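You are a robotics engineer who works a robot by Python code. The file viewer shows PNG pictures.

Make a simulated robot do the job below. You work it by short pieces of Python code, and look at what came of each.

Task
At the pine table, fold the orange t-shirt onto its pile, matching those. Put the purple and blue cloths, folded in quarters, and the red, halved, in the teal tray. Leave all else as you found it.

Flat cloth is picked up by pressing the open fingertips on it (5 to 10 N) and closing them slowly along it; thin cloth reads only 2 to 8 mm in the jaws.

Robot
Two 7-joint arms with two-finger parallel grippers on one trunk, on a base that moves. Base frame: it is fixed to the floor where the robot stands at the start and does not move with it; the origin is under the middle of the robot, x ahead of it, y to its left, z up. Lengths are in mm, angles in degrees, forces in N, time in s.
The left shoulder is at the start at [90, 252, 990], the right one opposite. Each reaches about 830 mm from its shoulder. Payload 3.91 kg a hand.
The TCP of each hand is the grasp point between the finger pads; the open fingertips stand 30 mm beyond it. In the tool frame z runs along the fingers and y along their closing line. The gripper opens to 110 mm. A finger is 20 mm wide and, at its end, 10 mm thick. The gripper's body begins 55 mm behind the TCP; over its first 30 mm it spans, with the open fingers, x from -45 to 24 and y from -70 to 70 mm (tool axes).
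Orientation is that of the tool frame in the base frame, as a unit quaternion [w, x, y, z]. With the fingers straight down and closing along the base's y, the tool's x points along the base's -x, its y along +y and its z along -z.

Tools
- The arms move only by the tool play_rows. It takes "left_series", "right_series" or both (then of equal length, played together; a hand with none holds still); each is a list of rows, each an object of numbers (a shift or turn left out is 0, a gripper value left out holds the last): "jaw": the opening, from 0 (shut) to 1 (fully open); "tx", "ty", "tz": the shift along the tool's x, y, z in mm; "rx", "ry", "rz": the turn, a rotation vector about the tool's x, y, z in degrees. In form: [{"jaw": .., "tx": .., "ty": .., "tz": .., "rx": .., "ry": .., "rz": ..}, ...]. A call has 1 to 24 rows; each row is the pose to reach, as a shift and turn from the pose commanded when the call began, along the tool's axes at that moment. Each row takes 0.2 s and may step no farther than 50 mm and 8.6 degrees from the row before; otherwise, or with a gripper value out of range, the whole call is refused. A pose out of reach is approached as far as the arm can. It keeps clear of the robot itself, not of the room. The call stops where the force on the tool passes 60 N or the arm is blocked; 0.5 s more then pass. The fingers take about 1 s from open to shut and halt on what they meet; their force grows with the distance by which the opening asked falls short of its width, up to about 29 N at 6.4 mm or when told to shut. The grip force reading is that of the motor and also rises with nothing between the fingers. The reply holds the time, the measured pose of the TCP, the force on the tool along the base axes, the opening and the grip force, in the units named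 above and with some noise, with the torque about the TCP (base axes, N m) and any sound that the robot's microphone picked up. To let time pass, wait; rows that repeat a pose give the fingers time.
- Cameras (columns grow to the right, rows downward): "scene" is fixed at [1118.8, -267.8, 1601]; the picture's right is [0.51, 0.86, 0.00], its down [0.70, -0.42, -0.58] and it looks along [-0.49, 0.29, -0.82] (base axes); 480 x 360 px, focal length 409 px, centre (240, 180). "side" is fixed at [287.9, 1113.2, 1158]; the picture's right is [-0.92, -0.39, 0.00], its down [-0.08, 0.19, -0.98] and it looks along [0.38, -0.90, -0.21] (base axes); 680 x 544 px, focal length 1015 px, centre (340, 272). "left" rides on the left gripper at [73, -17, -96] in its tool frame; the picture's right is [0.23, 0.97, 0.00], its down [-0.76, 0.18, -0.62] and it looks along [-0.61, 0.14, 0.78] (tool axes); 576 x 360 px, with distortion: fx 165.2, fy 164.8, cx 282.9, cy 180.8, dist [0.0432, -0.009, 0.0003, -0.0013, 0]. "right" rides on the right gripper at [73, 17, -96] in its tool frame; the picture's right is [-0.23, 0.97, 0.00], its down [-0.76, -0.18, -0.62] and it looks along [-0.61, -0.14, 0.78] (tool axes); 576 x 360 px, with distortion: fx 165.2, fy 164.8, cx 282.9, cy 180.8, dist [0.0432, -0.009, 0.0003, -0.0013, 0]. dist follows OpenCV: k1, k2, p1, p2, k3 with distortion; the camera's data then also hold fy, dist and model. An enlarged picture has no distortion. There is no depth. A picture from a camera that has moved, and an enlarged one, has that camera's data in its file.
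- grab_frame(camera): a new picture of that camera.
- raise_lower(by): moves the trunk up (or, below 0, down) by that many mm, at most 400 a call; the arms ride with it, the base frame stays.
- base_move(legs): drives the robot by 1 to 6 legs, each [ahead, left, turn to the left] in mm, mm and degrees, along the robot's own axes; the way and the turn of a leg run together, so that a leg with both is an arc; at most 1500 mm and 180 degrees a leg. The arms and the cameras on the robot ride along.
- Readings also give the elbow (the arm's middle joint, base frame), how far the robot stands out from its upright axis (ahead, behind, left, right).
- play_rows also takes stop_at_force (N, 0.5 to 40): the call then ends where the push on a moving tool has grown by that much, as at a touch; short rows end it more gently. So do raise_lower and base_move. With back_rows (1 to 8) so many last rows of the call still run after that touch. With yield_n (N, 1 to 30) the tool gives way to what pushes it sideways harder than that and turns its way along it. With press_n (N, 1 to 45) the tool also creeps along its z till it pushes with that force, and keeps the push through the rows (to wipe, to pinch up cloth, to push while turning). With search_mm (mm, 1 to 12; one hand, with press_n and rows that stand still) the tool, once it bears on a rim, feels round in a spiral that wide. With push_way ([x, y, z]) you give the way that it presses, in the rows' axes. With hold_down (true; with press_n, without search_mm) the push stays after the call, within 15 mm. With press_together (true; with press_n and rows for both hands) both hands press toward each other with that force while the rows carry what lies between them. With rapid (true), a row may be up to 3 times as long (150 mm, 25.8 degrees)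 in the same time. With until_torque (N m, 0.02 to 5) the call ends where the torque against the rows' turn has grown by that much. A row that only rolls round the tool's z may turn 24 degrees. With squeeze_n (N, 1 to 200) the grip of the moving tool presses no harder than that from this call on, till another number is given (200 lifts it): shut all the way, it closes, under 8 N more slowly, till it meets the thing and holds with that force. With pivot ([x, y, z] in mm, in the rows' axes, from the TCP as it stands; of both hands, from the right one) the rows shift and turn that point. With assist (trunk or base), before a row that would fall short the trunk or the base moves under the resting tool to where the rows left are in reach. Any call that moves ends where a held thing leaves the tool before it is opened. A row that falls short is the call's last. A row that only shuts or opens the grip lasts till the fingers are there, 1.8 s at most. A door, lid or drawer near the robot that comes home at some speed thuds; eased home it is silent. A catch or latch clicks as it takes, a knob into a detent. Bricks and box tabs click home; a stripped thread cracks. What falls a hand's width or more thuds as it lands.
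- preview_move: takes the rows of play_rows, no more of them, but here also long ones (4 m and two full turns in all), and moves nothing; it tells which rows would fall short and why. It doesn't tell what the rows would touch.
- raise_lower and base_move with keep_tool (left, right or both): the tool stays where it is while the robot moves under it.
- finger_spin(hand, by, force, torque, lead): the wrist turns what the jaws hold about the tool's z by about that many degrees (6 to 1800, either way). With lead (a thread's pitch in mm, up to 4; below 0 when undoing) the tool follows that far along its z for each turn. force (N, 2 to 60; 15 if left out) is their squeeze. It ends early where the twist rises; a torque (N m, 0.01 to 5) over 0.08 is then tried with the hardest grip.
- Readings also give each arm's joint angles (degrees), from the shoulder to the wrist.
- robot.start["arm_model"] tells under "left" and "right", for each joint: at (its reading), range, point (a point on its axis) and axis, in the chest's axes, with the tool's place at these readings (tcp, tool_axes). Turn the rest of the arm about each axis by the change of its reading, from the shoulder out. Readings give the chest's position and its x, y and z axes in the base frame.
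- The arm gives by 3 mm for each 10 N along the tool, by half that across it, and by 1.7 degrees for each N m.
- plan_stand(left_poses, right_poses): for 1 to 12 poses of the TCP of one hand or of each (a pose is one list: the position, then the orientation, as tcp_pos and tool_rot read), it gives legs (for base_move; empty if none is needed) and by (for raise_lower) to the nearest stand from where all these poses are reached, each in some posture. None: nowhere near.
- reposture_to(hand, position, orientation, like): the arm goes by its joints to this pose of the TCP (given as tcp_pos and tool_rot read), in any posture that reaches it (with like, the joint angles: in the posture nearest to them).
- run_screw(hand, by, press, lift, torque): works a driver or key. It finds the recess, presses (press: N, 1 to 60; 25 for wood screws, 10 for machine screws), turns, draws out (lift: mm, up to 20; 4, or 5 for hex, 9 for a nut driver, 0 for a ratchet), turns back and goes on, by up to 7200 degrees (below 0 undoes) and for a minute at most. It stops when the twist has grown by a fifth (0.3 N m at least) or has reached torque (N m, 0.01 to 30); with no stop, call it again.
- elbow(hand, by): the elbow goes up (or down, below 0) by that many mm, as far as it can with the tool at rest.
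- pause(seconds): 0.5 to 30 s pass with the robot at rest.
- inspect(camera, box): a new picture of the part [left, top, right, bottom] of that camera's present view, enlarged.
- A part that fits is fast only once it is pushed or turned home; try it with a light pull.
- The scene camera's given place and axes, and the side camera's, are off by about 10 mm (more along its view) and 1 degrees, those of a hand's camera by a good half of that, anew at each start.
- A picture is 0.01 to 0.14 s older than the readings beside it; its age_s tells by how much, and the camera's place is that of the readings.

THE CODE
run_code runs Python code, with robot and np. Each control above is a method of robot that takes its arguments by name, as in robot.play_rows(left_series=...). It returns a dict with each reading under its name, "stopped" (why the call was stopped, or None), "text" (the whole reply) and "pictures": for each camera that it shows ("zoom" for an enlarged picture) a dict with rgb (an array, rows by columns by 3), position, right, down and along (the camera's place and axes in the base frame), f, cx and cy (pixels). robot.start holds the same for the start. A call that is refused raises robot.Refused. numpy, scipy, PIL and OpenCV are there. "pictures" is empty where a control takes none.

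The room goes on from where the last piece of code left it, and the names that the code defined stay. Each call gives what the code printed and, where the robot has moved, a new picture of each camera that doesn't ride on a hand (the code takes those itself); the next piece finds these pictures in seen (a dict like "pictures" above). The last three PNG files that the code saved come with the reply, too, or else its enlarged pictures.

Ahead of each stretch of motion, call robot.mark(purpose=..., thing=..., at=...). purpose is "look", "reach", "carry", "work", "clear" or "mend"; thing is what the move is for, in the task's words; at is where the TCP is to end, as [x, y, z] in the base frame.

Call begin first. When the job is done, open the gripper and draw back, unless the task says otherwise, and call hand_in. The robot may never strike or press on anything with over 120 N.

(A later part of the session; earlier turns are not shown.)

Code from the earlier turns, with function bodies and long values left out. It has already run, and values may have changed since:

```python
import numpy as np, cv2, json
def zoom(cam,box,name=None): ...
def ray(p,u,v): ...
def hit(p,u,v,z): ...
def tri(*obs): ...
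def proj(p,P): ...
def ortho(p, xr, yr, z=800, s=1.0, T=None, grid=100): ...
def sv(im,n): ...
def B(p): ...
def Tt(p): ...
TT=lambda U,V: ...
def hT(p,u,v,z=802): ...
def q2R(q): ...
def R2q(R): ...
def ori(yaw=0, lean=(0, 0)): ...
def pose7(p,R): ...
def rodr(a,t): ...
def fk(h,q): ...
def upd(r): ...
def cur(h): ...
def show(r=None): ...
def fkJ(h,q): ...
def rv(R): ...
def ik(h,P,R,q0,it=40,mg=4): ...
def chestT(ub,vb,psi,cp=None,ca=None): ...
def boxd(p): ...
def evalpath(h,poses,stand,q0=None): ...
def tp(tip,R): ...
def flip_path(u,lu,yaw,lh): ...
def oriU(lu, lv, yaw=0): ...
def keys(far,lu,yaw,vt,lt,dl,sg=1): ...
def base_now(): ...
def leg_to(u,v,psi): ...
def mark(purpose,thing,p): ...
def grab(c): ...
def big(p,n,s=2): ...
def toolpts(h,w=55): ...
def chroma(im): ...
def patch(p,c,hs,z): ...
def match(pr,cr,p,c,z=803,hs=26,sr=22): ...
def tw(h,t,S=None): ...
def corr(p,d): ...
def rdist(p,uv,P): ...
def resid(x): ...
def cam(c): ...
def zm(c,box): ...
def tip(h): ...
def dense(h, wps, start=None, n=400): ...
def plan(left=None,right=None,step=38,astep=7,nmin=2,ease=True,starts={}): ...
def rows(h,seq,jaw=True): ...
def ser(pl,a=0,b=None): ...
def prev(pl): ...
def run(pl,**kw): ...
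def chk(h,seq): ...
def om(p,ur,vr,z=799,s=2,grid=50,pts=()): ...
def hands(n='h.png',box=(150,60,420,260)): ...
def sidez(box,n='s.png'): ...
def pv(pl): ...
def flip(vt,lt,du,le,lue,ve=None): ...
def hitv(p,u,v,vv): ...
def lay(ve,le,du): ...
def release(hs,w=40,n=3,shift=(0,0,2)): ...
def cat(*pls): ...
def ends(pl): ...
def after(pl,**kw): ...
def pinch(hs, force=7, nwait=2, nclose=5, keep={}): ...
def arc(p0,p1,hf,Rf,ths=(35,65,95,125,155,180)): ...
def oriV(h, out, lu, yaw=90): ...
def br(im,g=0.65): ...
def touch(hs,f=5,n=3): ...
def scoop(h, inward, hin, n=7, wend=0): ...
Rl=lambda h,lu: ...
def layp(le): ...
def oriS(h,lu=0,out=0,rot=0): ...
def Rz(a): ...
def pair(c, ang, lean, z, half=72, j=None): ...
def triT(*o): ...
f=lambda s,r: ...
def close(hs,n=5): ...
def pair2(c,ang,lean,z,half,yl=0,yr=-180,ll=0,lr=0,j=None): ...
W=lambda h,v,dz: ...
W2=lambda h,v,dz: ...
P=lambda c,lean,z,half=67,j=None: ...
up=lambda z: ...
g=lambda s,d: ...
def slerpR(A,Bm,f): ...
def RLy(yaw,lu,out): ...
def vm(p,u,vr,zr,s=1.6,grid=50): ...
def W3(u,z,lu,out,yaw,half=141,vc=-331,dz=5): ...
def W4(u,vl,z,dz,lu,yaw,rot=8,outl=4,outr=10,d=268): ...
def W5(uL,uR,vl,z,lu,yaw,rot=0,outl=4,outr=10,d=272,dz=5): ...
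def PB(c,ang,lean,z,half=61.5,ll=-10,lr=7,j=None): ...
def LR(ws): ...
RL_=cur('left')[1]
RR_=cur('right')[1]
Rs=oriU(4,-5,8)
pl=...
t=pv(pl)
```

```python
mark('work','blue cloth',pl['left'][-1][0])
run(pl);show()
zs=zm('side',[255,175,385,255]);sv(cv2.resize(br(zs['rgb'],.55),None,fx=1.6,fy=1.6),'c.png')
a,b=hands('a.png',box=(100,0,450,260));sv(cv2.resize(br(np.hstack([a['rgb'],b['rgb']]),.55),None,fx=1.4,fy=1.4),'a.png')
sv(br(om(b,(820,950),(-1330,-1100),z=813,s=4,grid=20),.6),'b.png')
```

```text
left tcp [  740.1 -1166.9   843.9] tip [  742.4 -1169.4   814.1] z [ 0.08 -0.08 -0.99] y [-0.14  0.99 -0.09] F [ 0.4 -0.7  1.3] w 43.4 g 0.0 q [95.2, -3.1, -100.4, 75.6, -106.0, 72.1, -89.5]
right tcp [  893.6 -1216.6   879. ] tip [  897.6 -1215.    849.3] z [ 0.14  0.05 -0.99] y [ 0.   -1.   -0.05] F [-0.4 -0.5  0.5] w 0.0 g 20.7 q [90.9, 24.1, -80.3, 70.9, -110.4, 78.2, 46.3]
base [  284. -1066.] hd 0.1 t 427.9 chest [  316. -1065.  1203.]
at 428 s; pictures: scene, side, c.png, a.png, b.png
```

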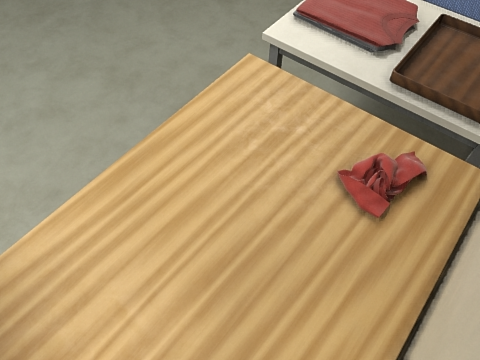

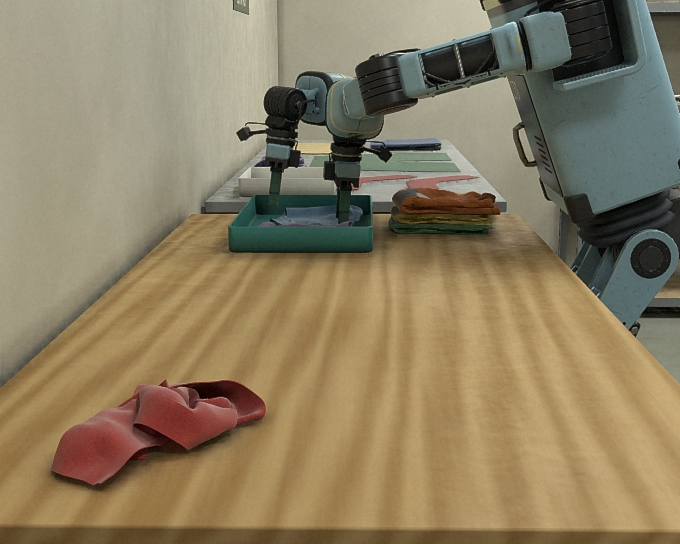

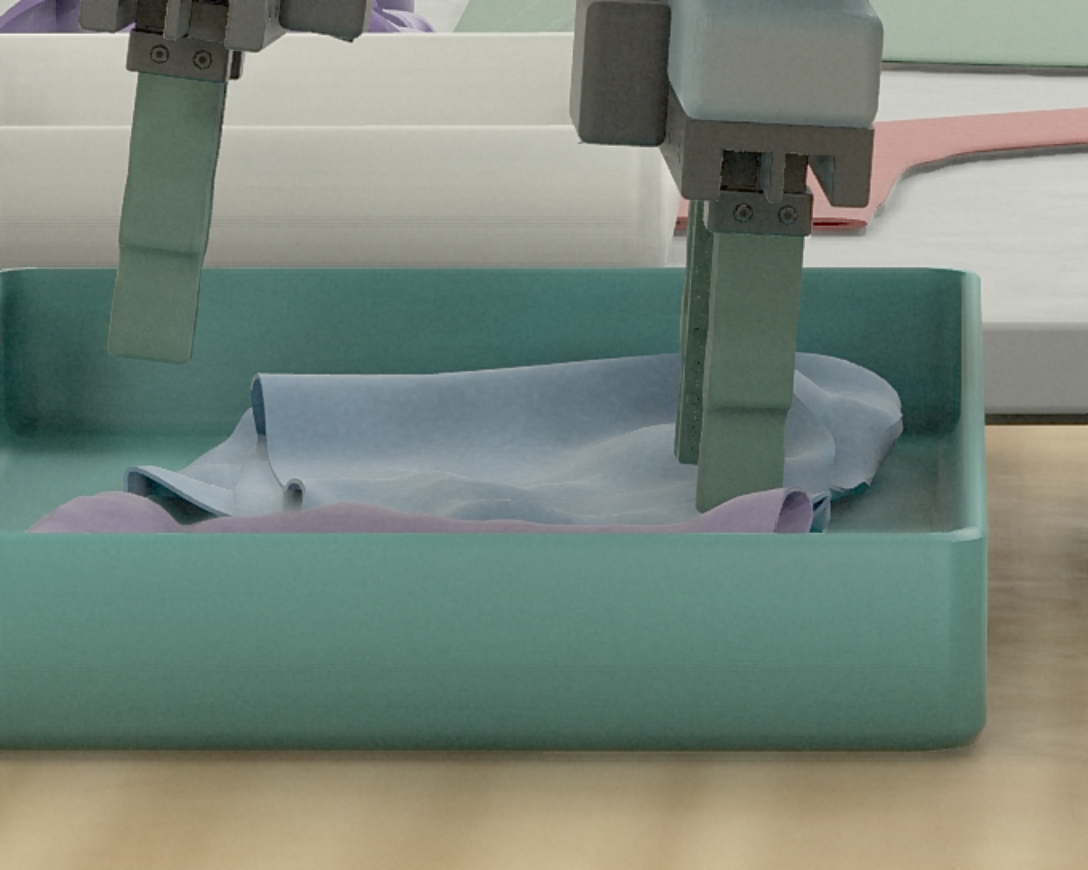

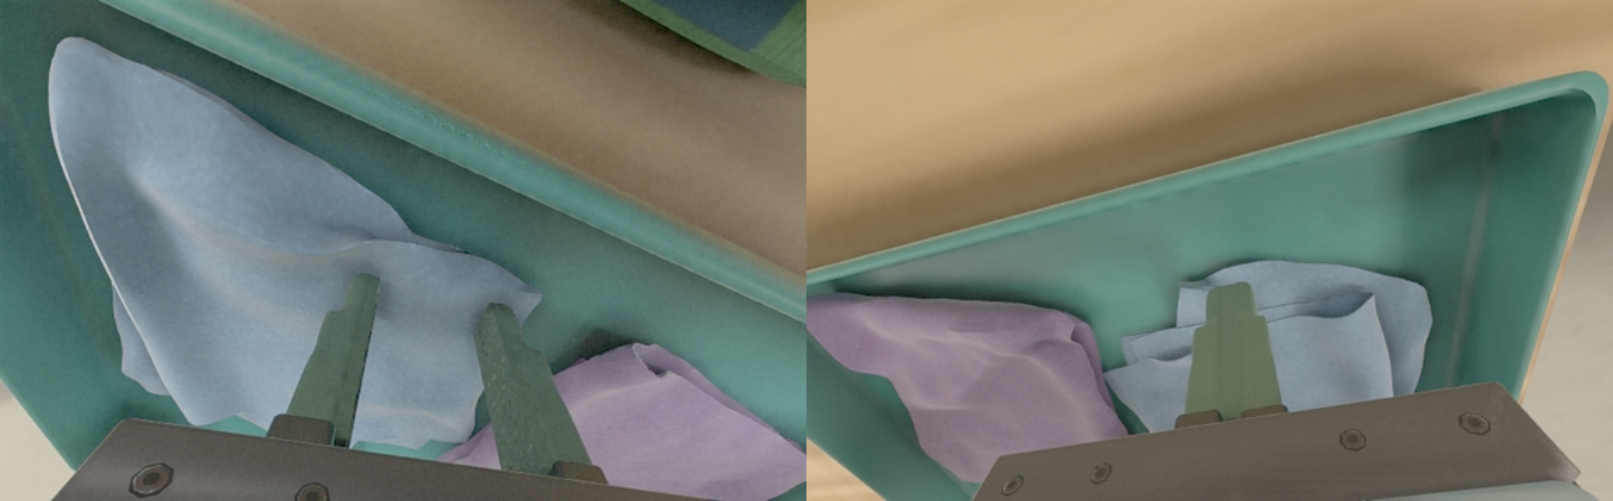

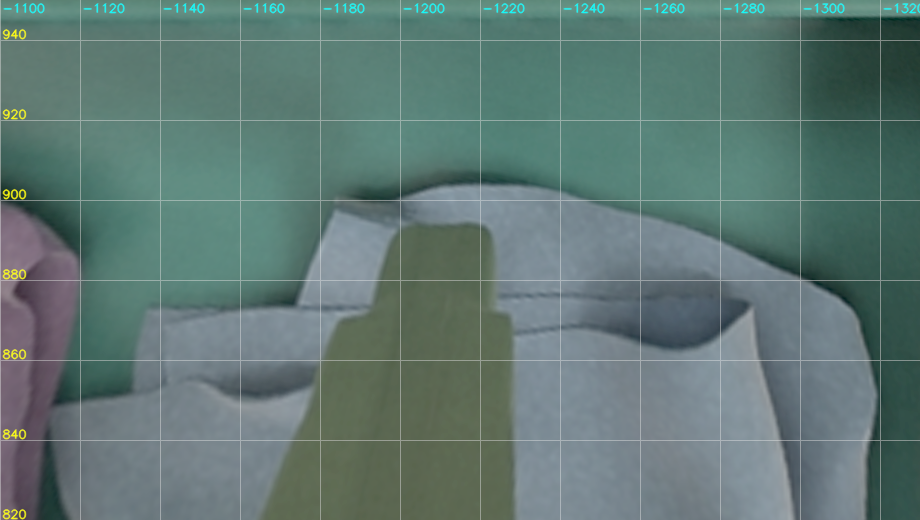

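```python
b=zm('right',[225,130,325,200]);sv(cv2.resize(br(b['rgb'],.55),None,fx=2,fy=2),'a.png')
zs=zm('side',[262,205,302,237]);sv(cv2.resize(br(zs['rgb'],.5),None,fx=1.5,fy=1.5),'c.png')
```

```text
at 428 s; pictures: a.png, c.png
```

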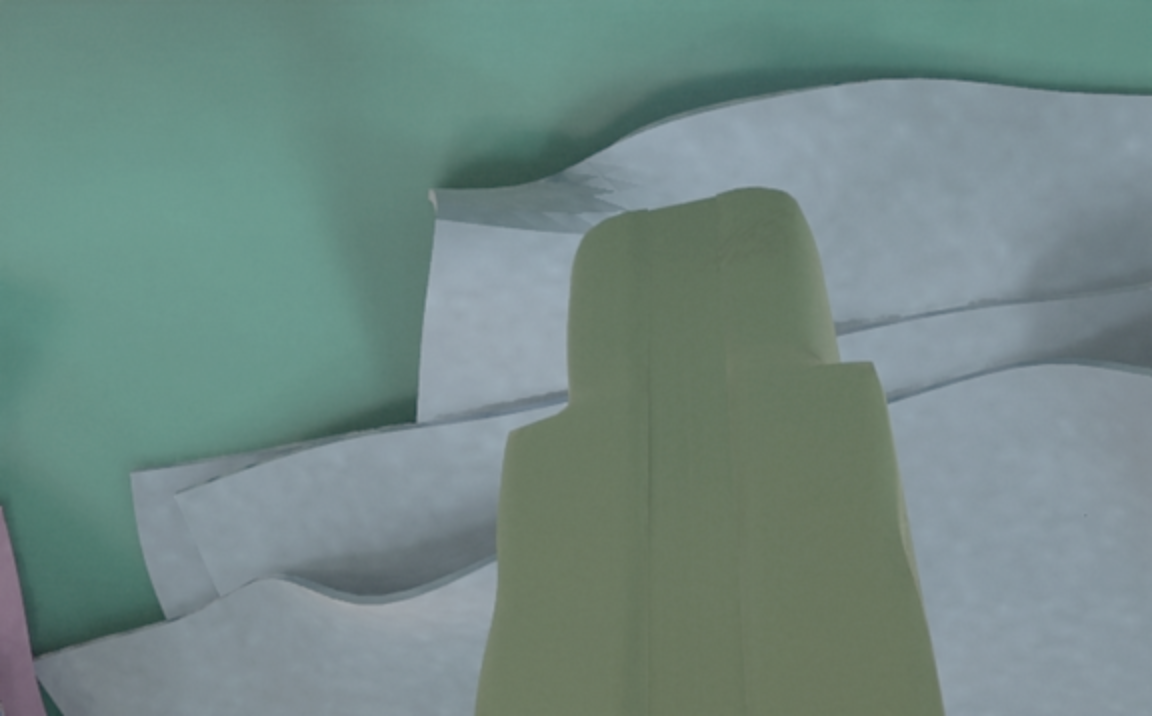

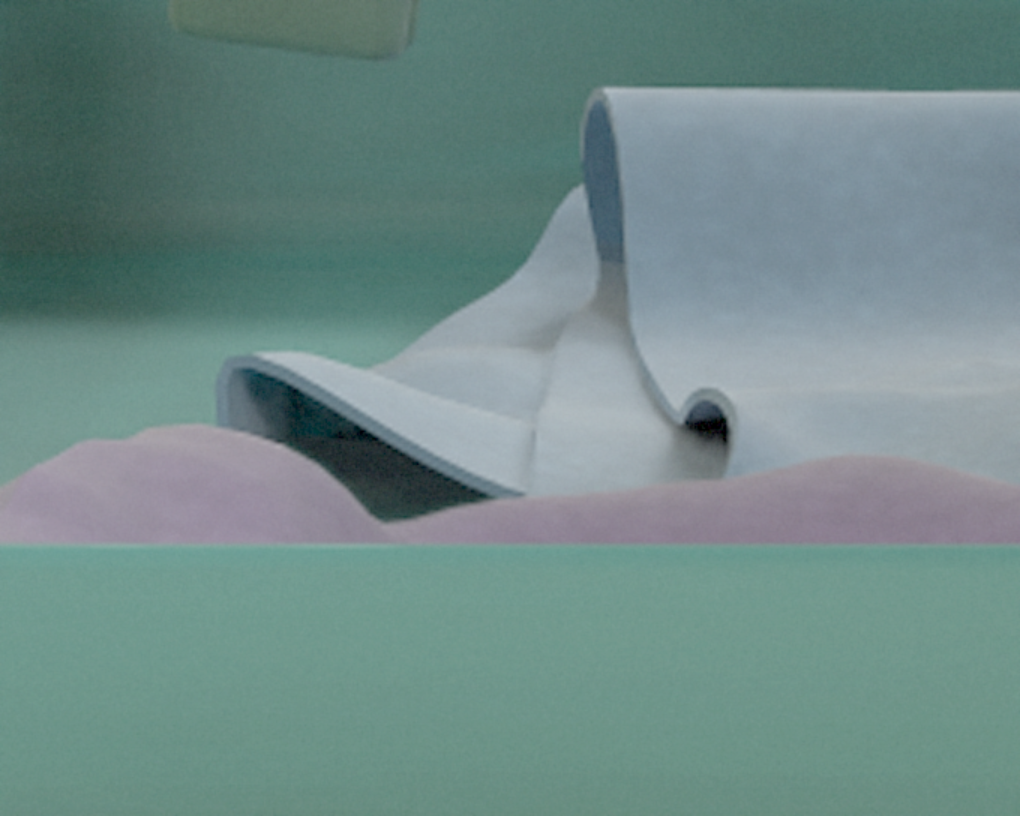

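```python
Rf=oriU(2,0,-180)
pl=plan(left=[((741,-1168,850),Rs,44),((765,-1110,920),oriU(5,-6,9),44),((815,-985,945),oriU(6,-6,11),44)],right=[((898,-1208,846),oriU(6,2,-180),0),((897,-1198,836),oriU(3,1,-180),0),((896,-1193,820),Rf,0)],step=32)
t=pv(pl);print(t)
if 'every row' in t[1]:
    mark('mend','blue cloth',pl['right'][-1][0])
    run(pl)
    r=upd(robot.play_rows(right_series=[{'tz':4},{'tz':7},{'tz':10},{'tz':13},{'tz':16}],stop_at_force=2.5));show(r)
    p0=tip('right')
    run(plan(right=[(p0+[-17,15,0],Rf,0)],step=6),press_n=2.5);show()
    b=zm('right',[150,70,430,230]);sv(cv2.resize(br(b['rgb'],.55),None,fx=2,fy=2),'a.png')
    sv(br(om(b,(800,950),(-1330,-1100),z=813,s=4,grid=20),.6),'b.png')
    zs=zm('side',[255,185,385,255]);sv(cv2.resize(br(zs['rgb'],.55),None,fx=1.6,fy=1.6),'c.png')
```

```text
(10, 'every row is in reach')
STOPPED: stopped in row 4 (right hand): the force on the tool changed by as much as was asked; the commanded pose now lies on the row's line, as far along as the tool got
left tcp [ 812.8 -982.3  974.6] tip [ 815.8 -985.4  944.9] z [ 0.1  -0.1  -0.99] y [-0.19  0.98 -0.12] F [ 0.1 -0.6  0.5] w 43.4 g 0.1 q [107.8, 26.3, -92.4, 93.0, -95.3, 79.1, -101.7]
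right tcp [  894.7 -1192.5   843.7] tip [  895.7 -1192.6   813.7] z [ 0.03 -0.   -1.  ] y [ 0. -1.  0.] F [-0.7 -0.1  1.1] w 0.0 g 21.5 q [90.2, 14.9, -82.2, 57.1, -109.0, 80.4, 42.3]
base [  284. -1066.] hd 0.1 t 431.7 chest [  316. -1065.  1202.]
left tcp [ 812.8 -982.3  974.6] tip [ 815.8 -985.4  944.9] z [ 0.1  -0.1  -0.99] y [-0.19  0.98 -0.12] F [ 0.1 -0.9  0.2] w 43.4 g 0.0 q [107.8, 26.3, -92.4, 93.0, -95.3, 79.1, -101.7]
right tcp [  878.4 -1177.7   843.5] tip [  879.4 -1177.8   813.5] z [ 0.03 -0.   -1.  ] y [ 0. -1.  0.] F [ 0.3 -0.6  3. ] w 0.0 g 21.6 q [89.6, 15.5, -82.7, 62.2, -109.8, 81.1, 46.7]
base [  284. -1066.] hd 0.1 t 433.2 chest [  316. -1066.  1203.]
at 433 s; pictures: scene, side, a.png, b.png, c.png
```

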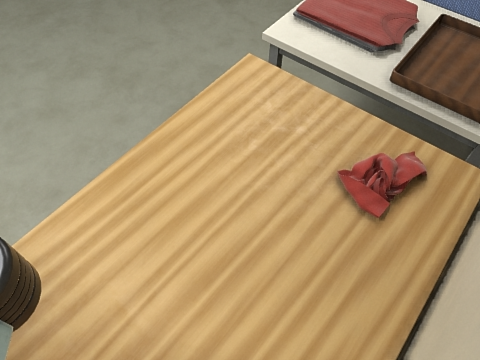

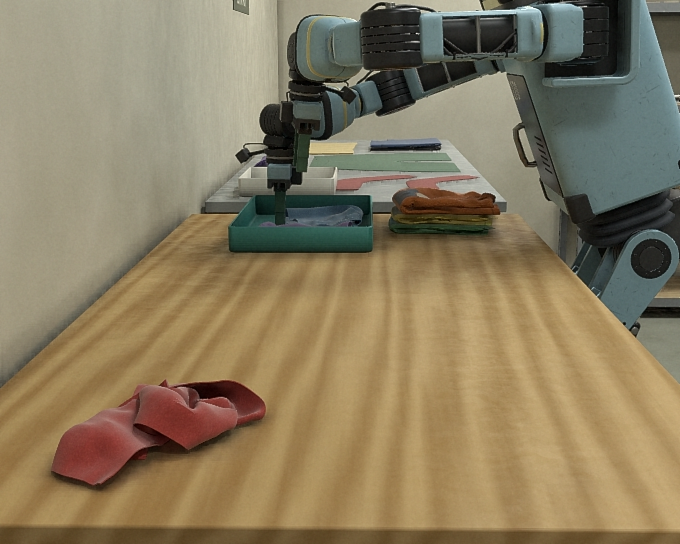

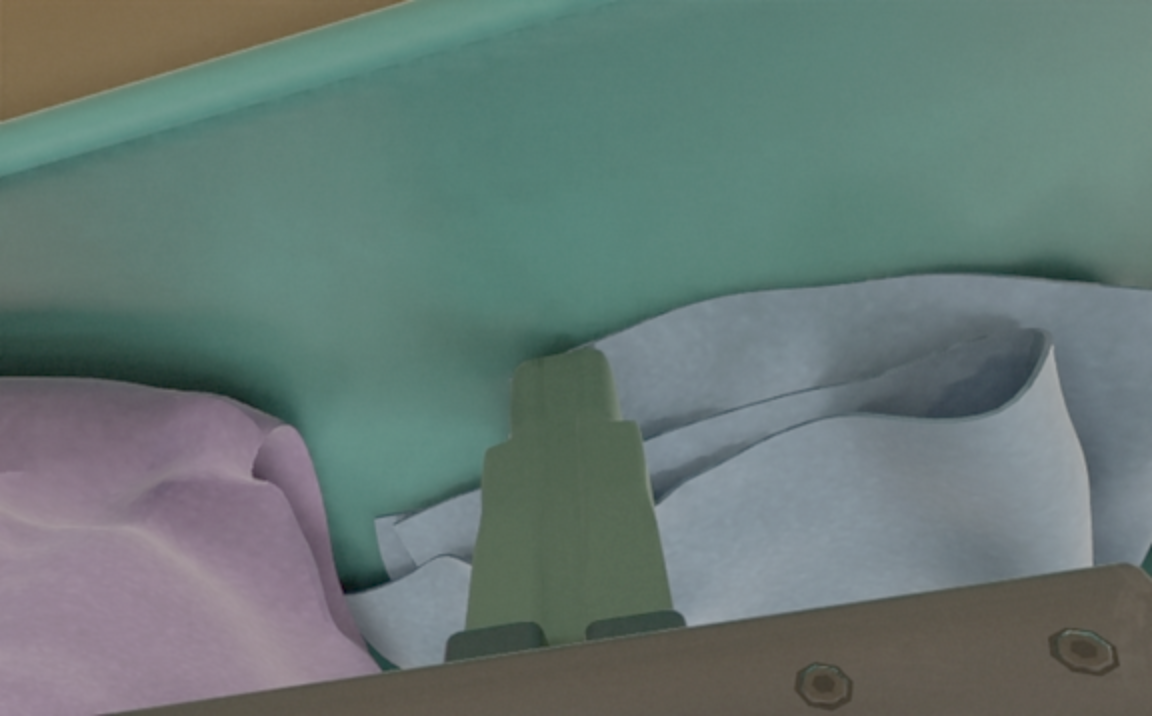

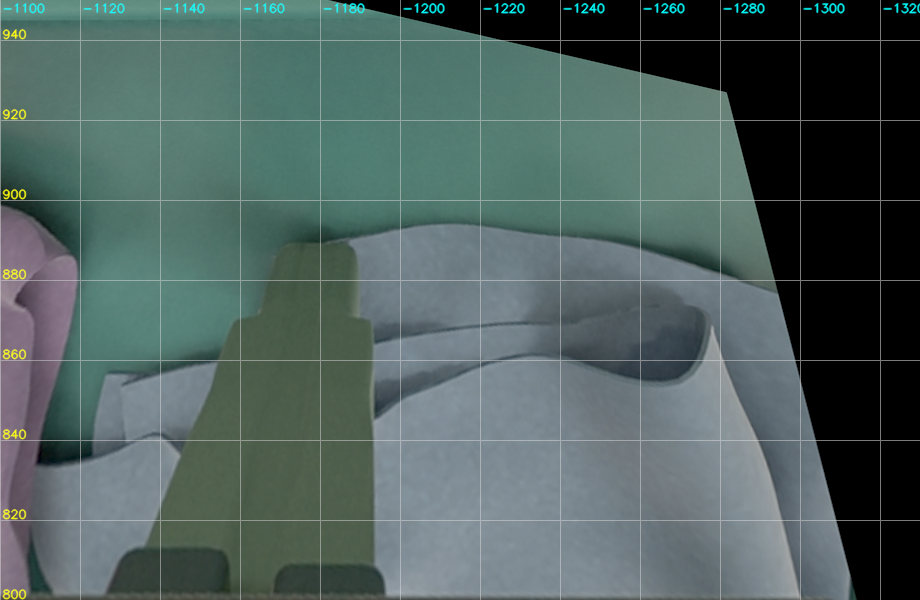

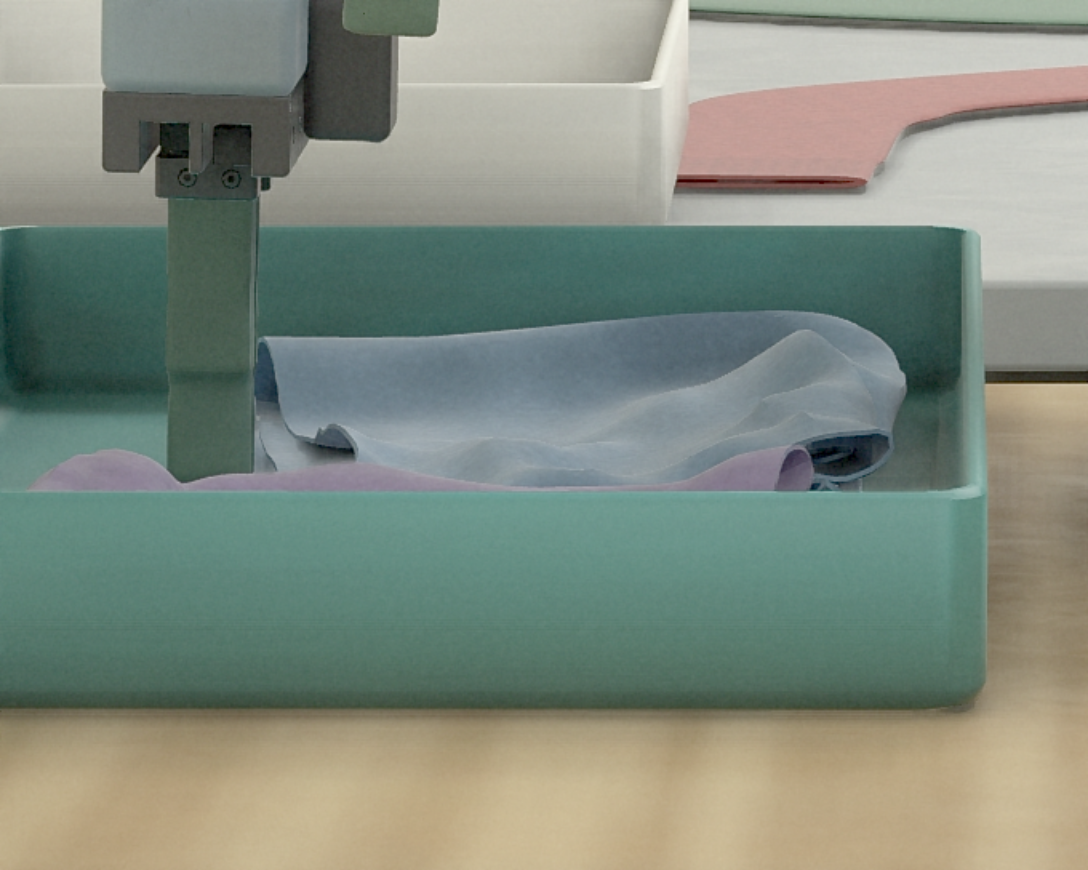

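```python
p0=tip('right')
pl=plan(right=[(p0+[-2,2,18],Rf,0),((845,-1142,838),Rf,0),((823,-1122,832),Rf,0),((822,-1121,822),Rf,0)],step=18)
t=pv(pl);print(t)
if 'every row' in t[1]:
    mark('mend','blue cloth',pl['right'][-1][0])
    run(pl)
    r=upd(robot.play_rows(right_series=[{'tz':4},{'tz':7},{'tz':10},{'tz':13},{'tz':16}],stop_at_force=2.0));show(r)
    b=zm('right',[150,50,430,230]);sv(cv2.resize(br(b['rgb'],.55),None,fx=2,fy=2),'a.png')
    sv(br(om(b,(780,930),(-1260,-1080),z=813,s=4,grid=20),.6),'b.png')
```

```text
(7, 'every row is in reach')
STOPPED: stopped in row 4 (right hand): the force on the tool changed by as much as was asked; the commanded pose now lies on the row's line, as far along as the tool got
left tcp [ 812.8 -982.3  974.6] tip [ 815.8 -985.4  944.9] z [ 0.1  -0.1  -0.99] y [-0.19  0.98 -0.12] F [-0.2 -0.9  0.1] w 43.4 g 0.1 q [107.8, 26.3, -92.4, 93.0, -95.3, 79.1, -101.7]
right tcp [  820.9 -1121.    843.5] tip [  821.9 -1120.9   813.5] z [ 0.03  0.01 -1.  ] y [-0.01 -1.   -0.01] F [-0.4 -0.3  1.3] w 0.0 g 20.8 q [87.7, 14.8, -84.1, 75.4, -112.5, 83.5, 61.0]
base [  284. -1066.] hd 0.1 t 436.4 chest [  316. -1065.  1202.]
at 436 s; pictures: scene, side, a.png, b.png
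```

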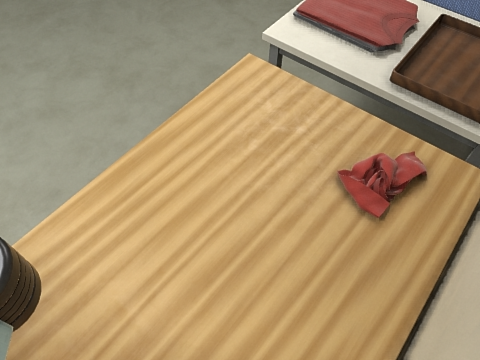

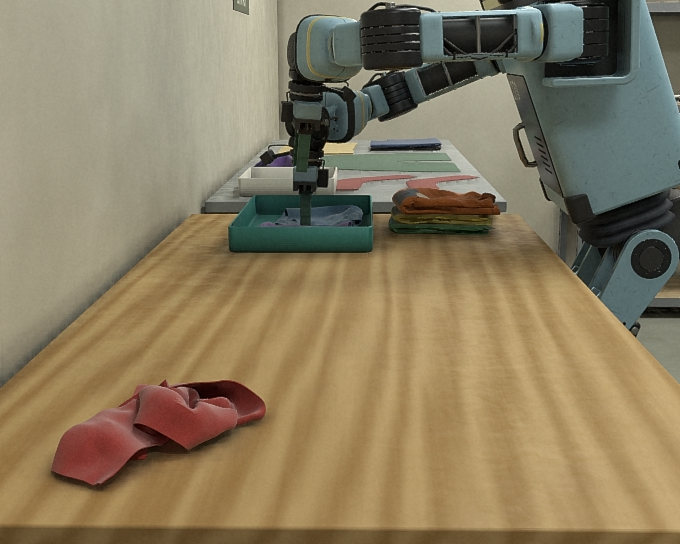

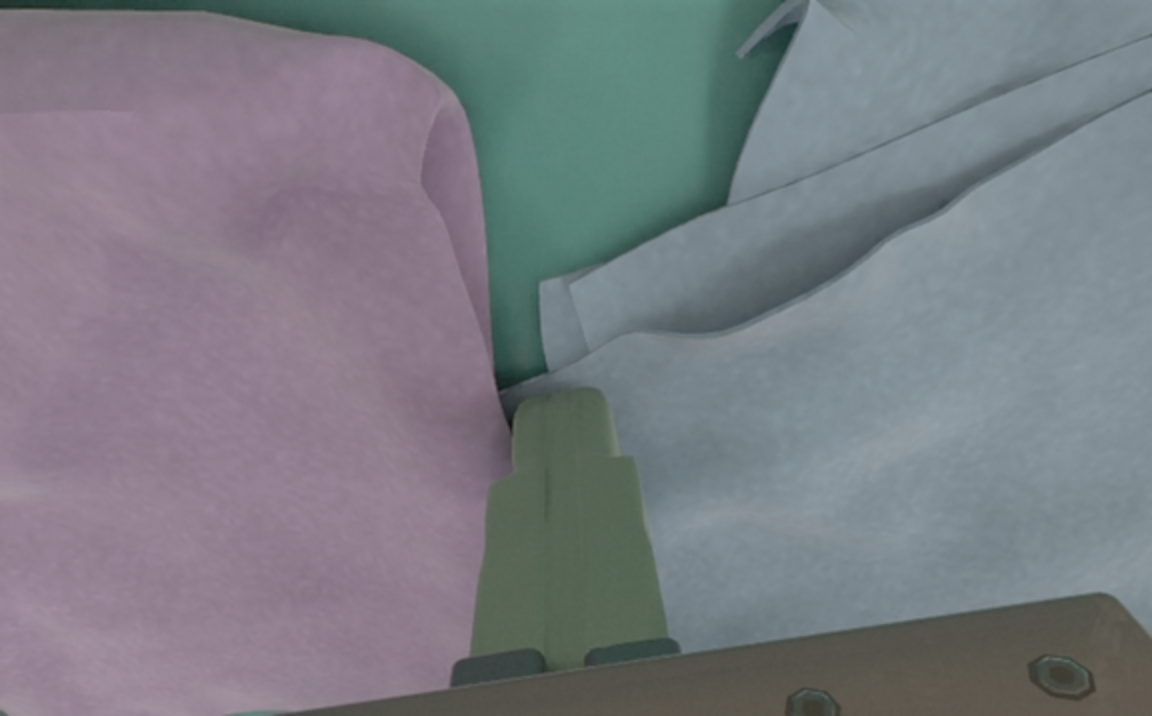

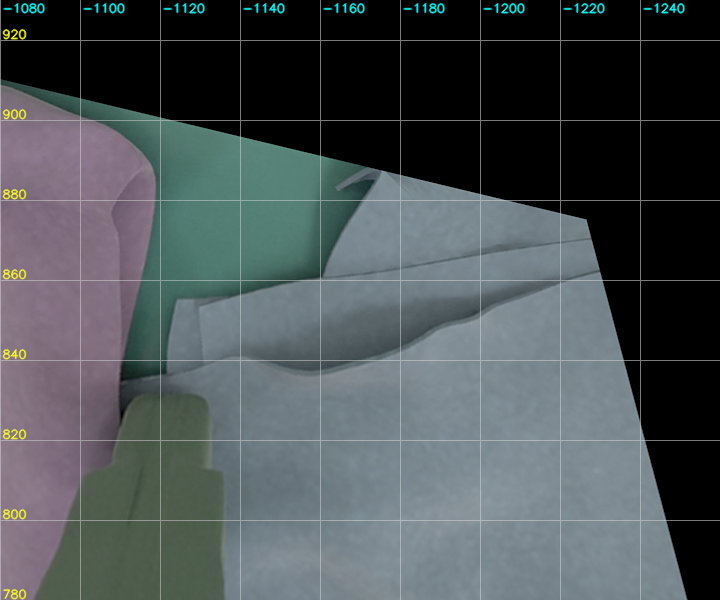

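```python
p0=tip('right')
run(plan(right=[(p0+[14,-10,0],Rf,0),(p0+[33,-21,0],Rf,0)],step=7),press_n=2);show()
b=zm('right',[150,50,430,230]);sv(cv2.resize(br(b['rgb'],.55),None,fx=2,fy=2),'a.png')
sv(br(om(b,(800,950),(-1280,-1080),z=813,s=4,grid=20),.6),'b.png')
zs=zm('side',[255,185,385,255]);sv(cv2.resize(br(zs['rgb'],.55),None,fx=1.6,fy=1.6),'c.png')
```

```text
left tcp [ 813.  -982.3  974.7] tip [ 816.  -985.3  945. ] z [ 0.1  -0.1  -0.99] y [-0.19  0.98 -0.12] F [-0.4 -0.9  0.3] w 43.4 g 0.0 q [107.8, 26.3, -92.4, 93.0, -95.3, 79.1, -101.7]
right tcp [  854.  -1141.8   844.1] tip [  855.2 -1141.8   814.1] z [ 0.04  0.   -1.  ] y [ 0. -1. -0.] F [-0.8 -0.2  0.7] w 0.0 g 21.0 q [88.9, 14.1, -83.4, 67.7, -111.3, 82.1, 53.5]
base [  284. -1066.] hd 0.1 t 438.2 chest [  316. -1065.  1202.]
at 438 s; pictures: scene, side, a.png, b.png, c.png
```

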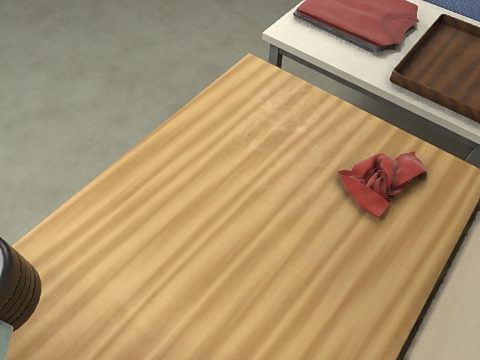

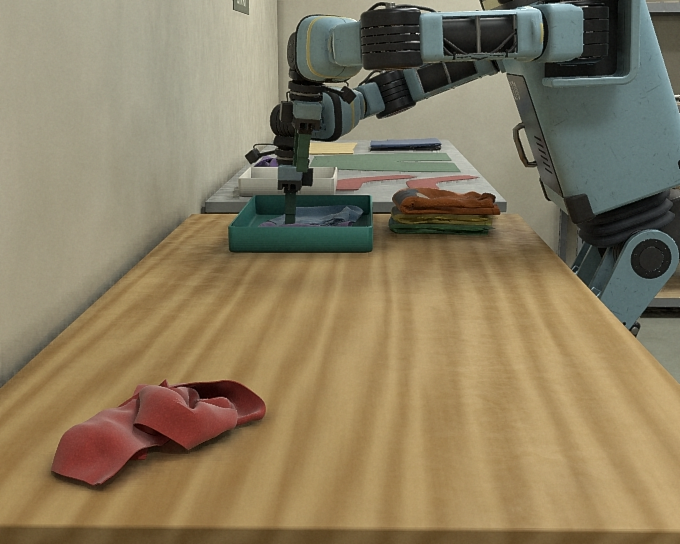

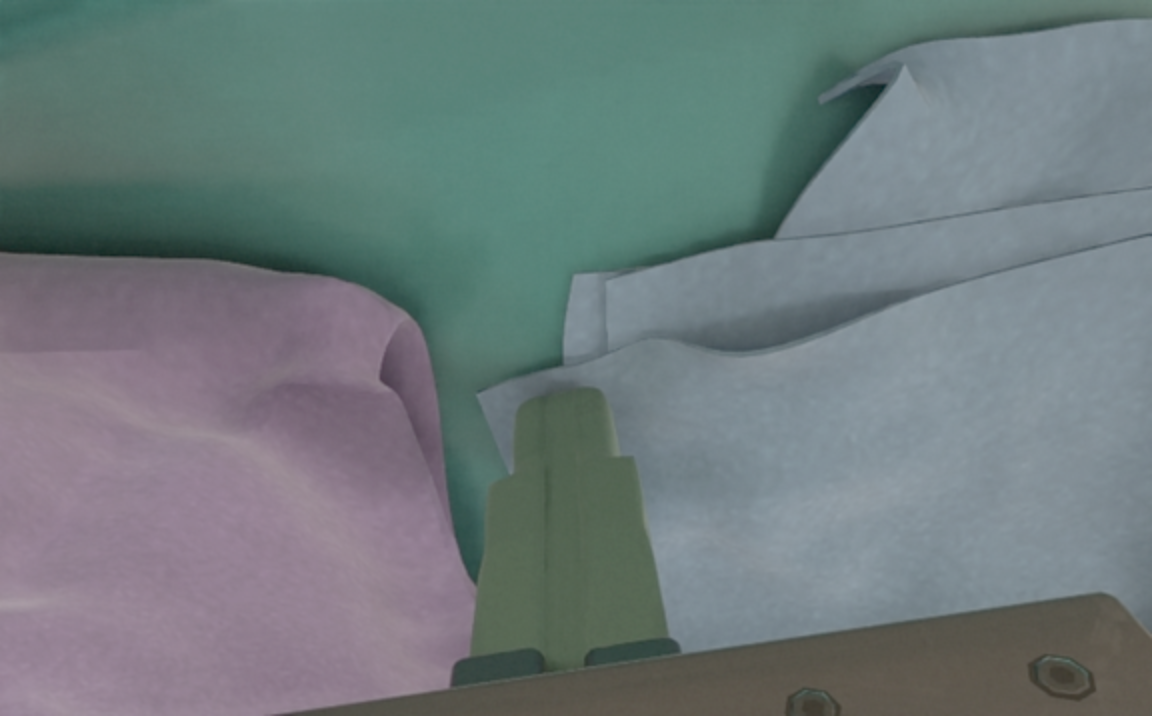

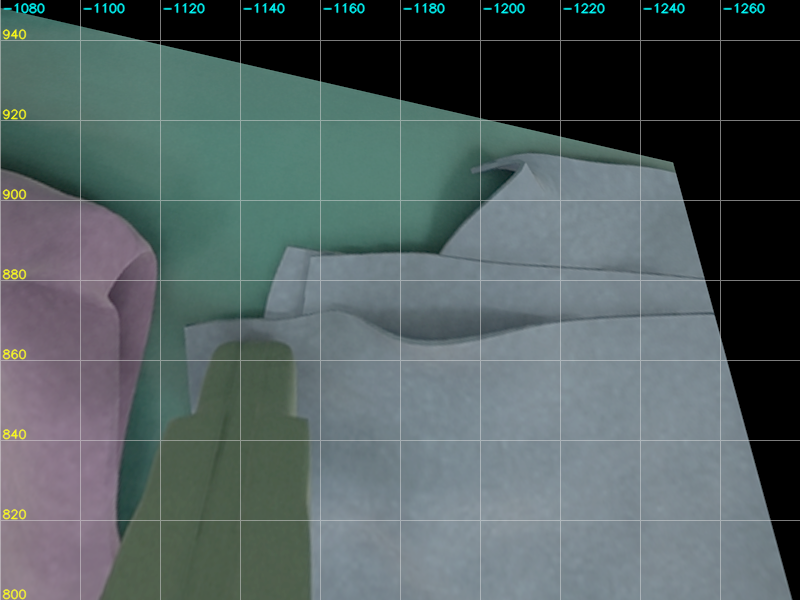

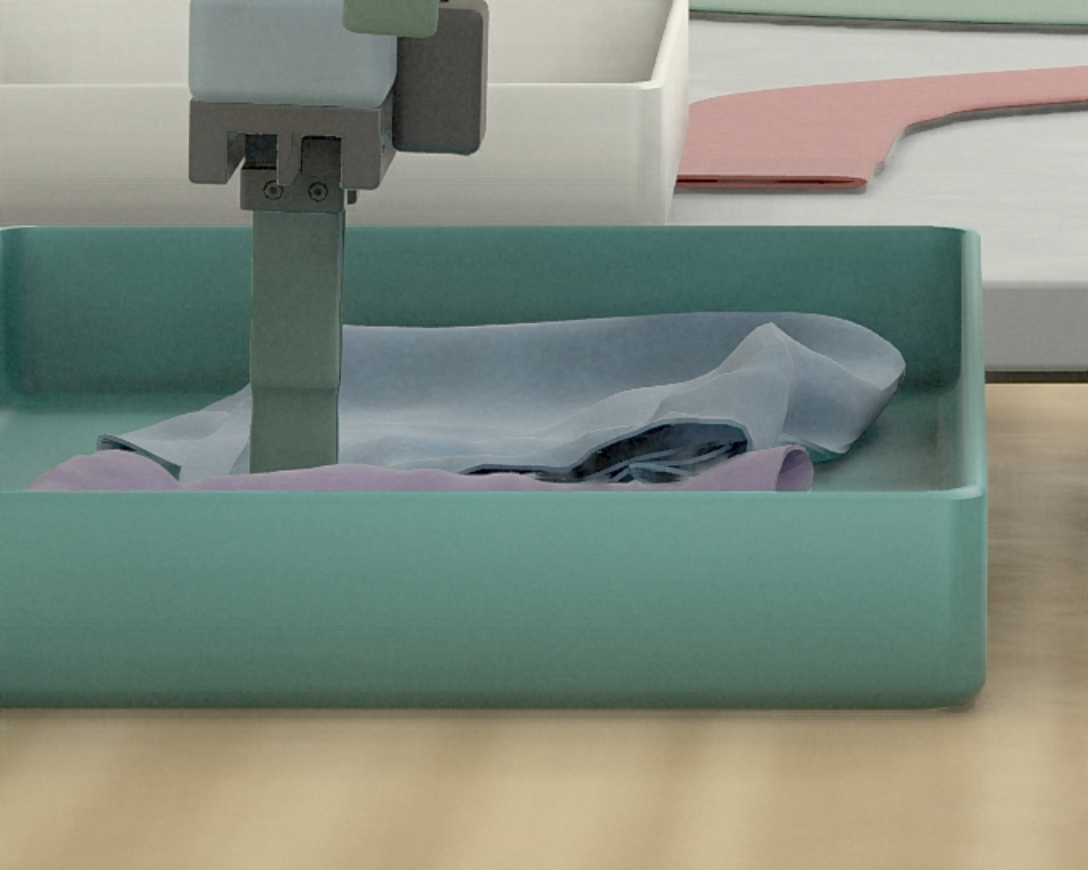

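```python
p0=tip('right')
pl=plan(right=[(p0+[0,2,7],Rf,0),((856,-1132,820),Rf,0)],step=6,ease=False)
mark('mend','blue cloth',np.array([877,-1140,843.]))
run(pl)
r=upd(robot.play_rows(right_series=[{'tz':4},{'tz':7},{'tz':10},{'tz':13}],stop_at_force=2.0))
p0=tip('right');print(p0)
run(plan(right=[(p0+[11,-3,0],Rf,0),(p0+[22,-8,0],Rf,0)],step=6),press_n=2);show()
b=zm('right',[150,50,430,230]);sv(cv2.resize(br(b['rgb'],.55),None,fx=2,fy=2),'a.png')
sv(br(om(b,(800,950),(-1280,-1080),z=813,s=4,grid=20),.6),'b.png')
zs=zm('side',[255,185,385,255]);sv(cv2.resize(br(zs['rgb'],.55),None,fx=1.6,fy=1.6),'c.png')
```

```text
[  856.90550125 -1131.78407539   813.01537067]
left tcp [ 812.8 -982.3  974.7] tip [ 815.8 -985.4  945. ] z [ 0.1  -0.1  -0.99] y [-0.19  0.98 -0.12] F [-0.  -0.9  0.2] w 43.4 g 0.0 q [107.8, 26.3, -92.4, 93.0, -95.3, 79.1, -101.7]
right tcp [  876.6 -1139.4   843.4] tip [  877.8 -1139.5   813.4] z [ 0.04 -0.   -1.  ] y [-0.01 -1.    0.  ] F [-1.  -0.1  2.4] w 0.0 g 22.0 q [89.7, 10.4, -82.9, 59.0, -110.6, 81.0, 49.1]
base [  284. -1066.] hd 0.1 t 441.8 chest [  316. -1065.  1203.]
at 442 s; pictures: scene, side, a.png, b.png, c.png
```

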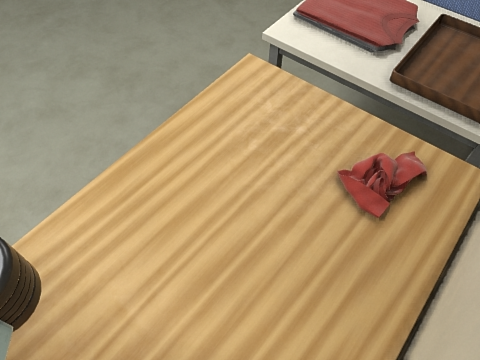

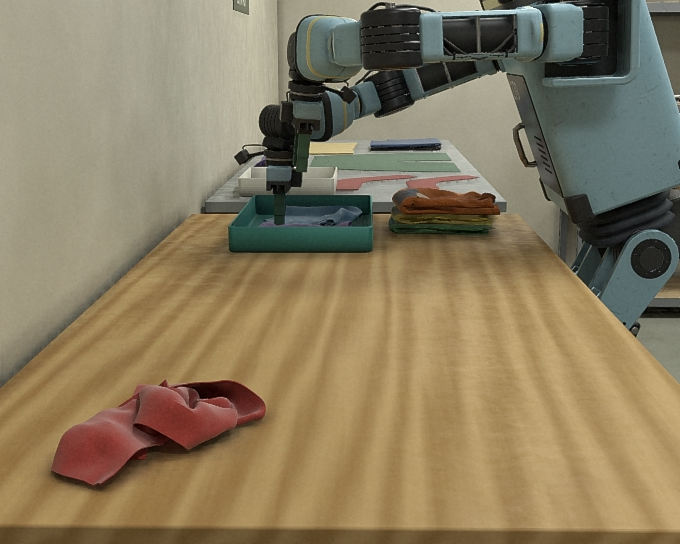

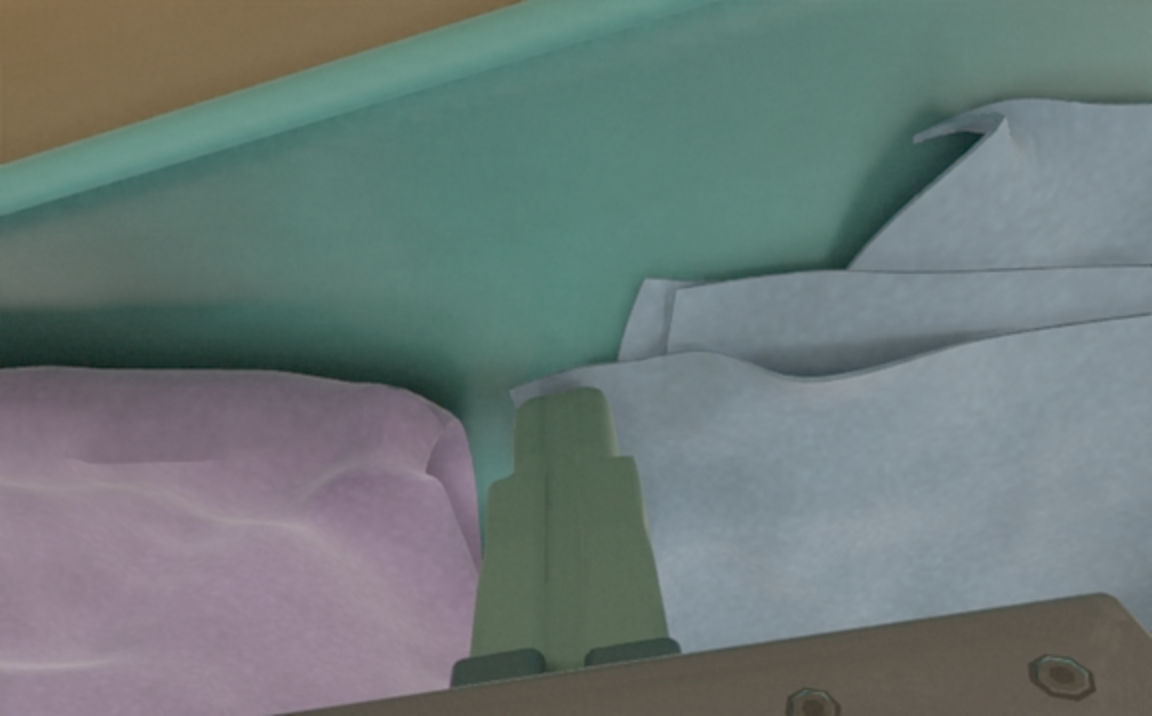

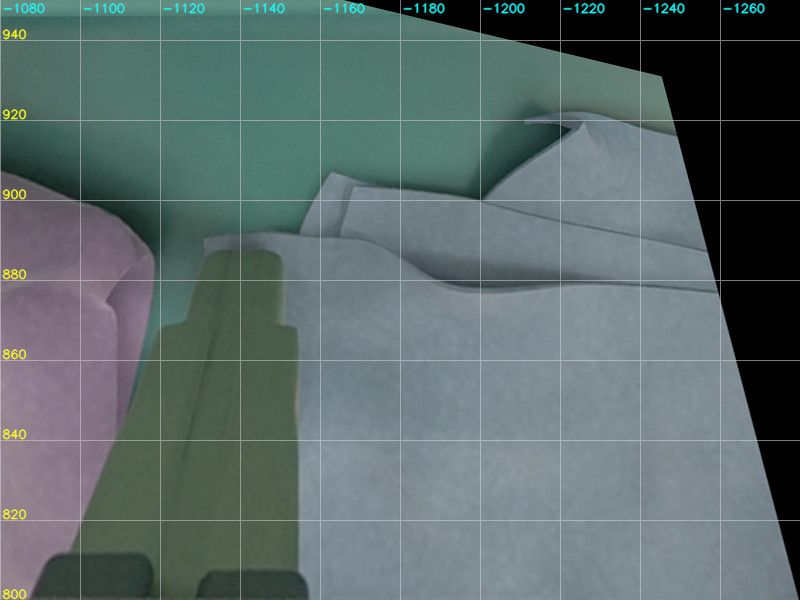

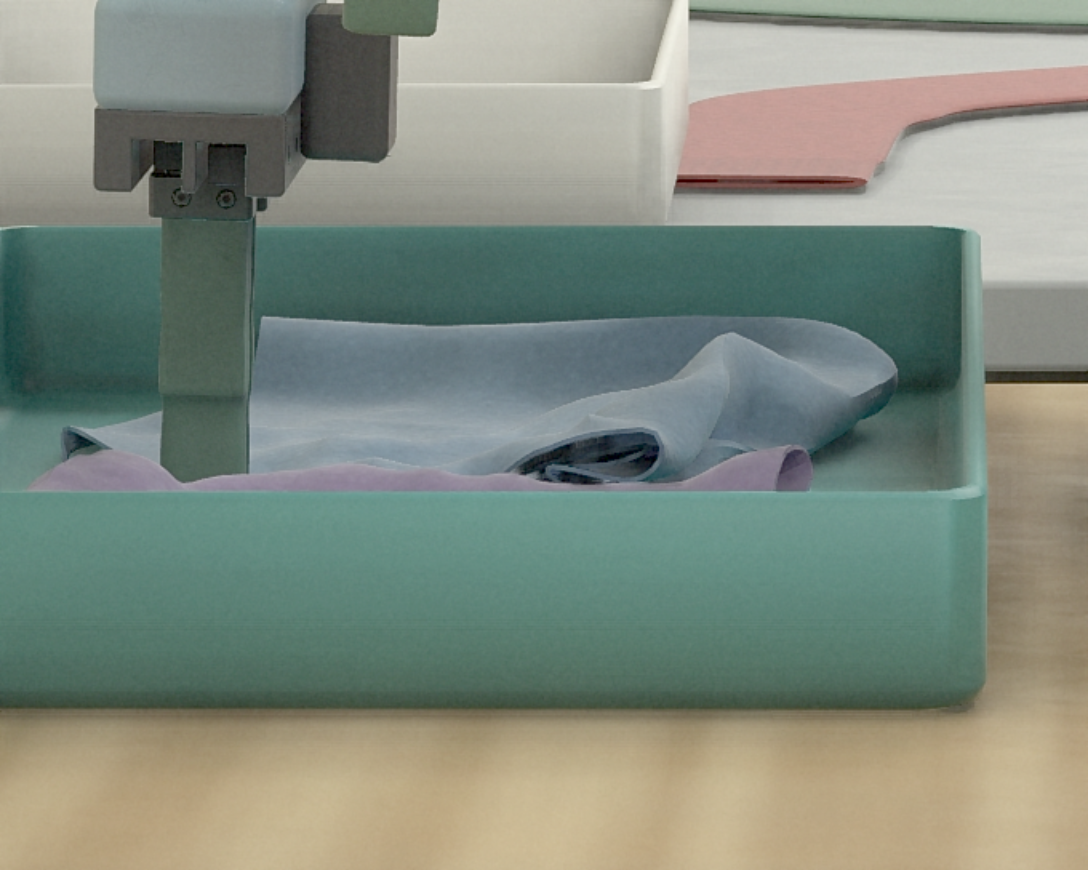

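```python
p0=tip('right')
pl=plan(right=[(p0+[-2,-3,30],Rf,0),((835,-1200,905),oriU(2,3,-176),10),((790,-1255,950),oriU(2,6,-168),22)],step=30)
t=pv(pl);print(t)
if 'every row' in t[1]:
    mark('clear','blue cloth',pl['right'][-1][0])
    run(pl);show()
    b=zm('right',[100,0,420,220]);sv(cv2.resize(br(b['rgb'],.55),None,fx=2,fy=2),'a.png')
    sv(br(om(b,(680,950),(-1350,-1080),z=816,s=3.5,grid=20),.6),'b.png')
    zs=zm('side',[262,195,372,240]);sv(cv2.resize(br(zs['rgb'],.55),None,fx=1.6,fy=1.6),'c.png')
```

```text
(9, 'every row is in reach')
left tcp [ 813.  -982.2  974.6] tip [ 816.  -985.2  944.9] z [ 0.1  -0.1  -0.99] y [-0.19  0.98 -0.12] F [-0.1 -0.7  0.2] w 43.4 g 0.0 q [107.8, 26.3, -92.4, 93.0, -95.3, 79.1, -101.7]
right tcp [  790.2 -1260.1   979.7] tip [  791.2 -1256.8   949.9] z [ 0.03  0.11 -0.99] y [ 0.21 -0.97 -0.1 ] F [-0.4 -0.4  0.8] w 23.0 g 0.1 q [94.7, 42.3, -73.9, 101.6, -98.4, 91.4, 44.9]
base [  284. -1066.] hd 0.1 t 444.1 chest [  316. -1065.  1202.]
at 444 s; pictures: scene, side, a.png, b.png, c.png
```

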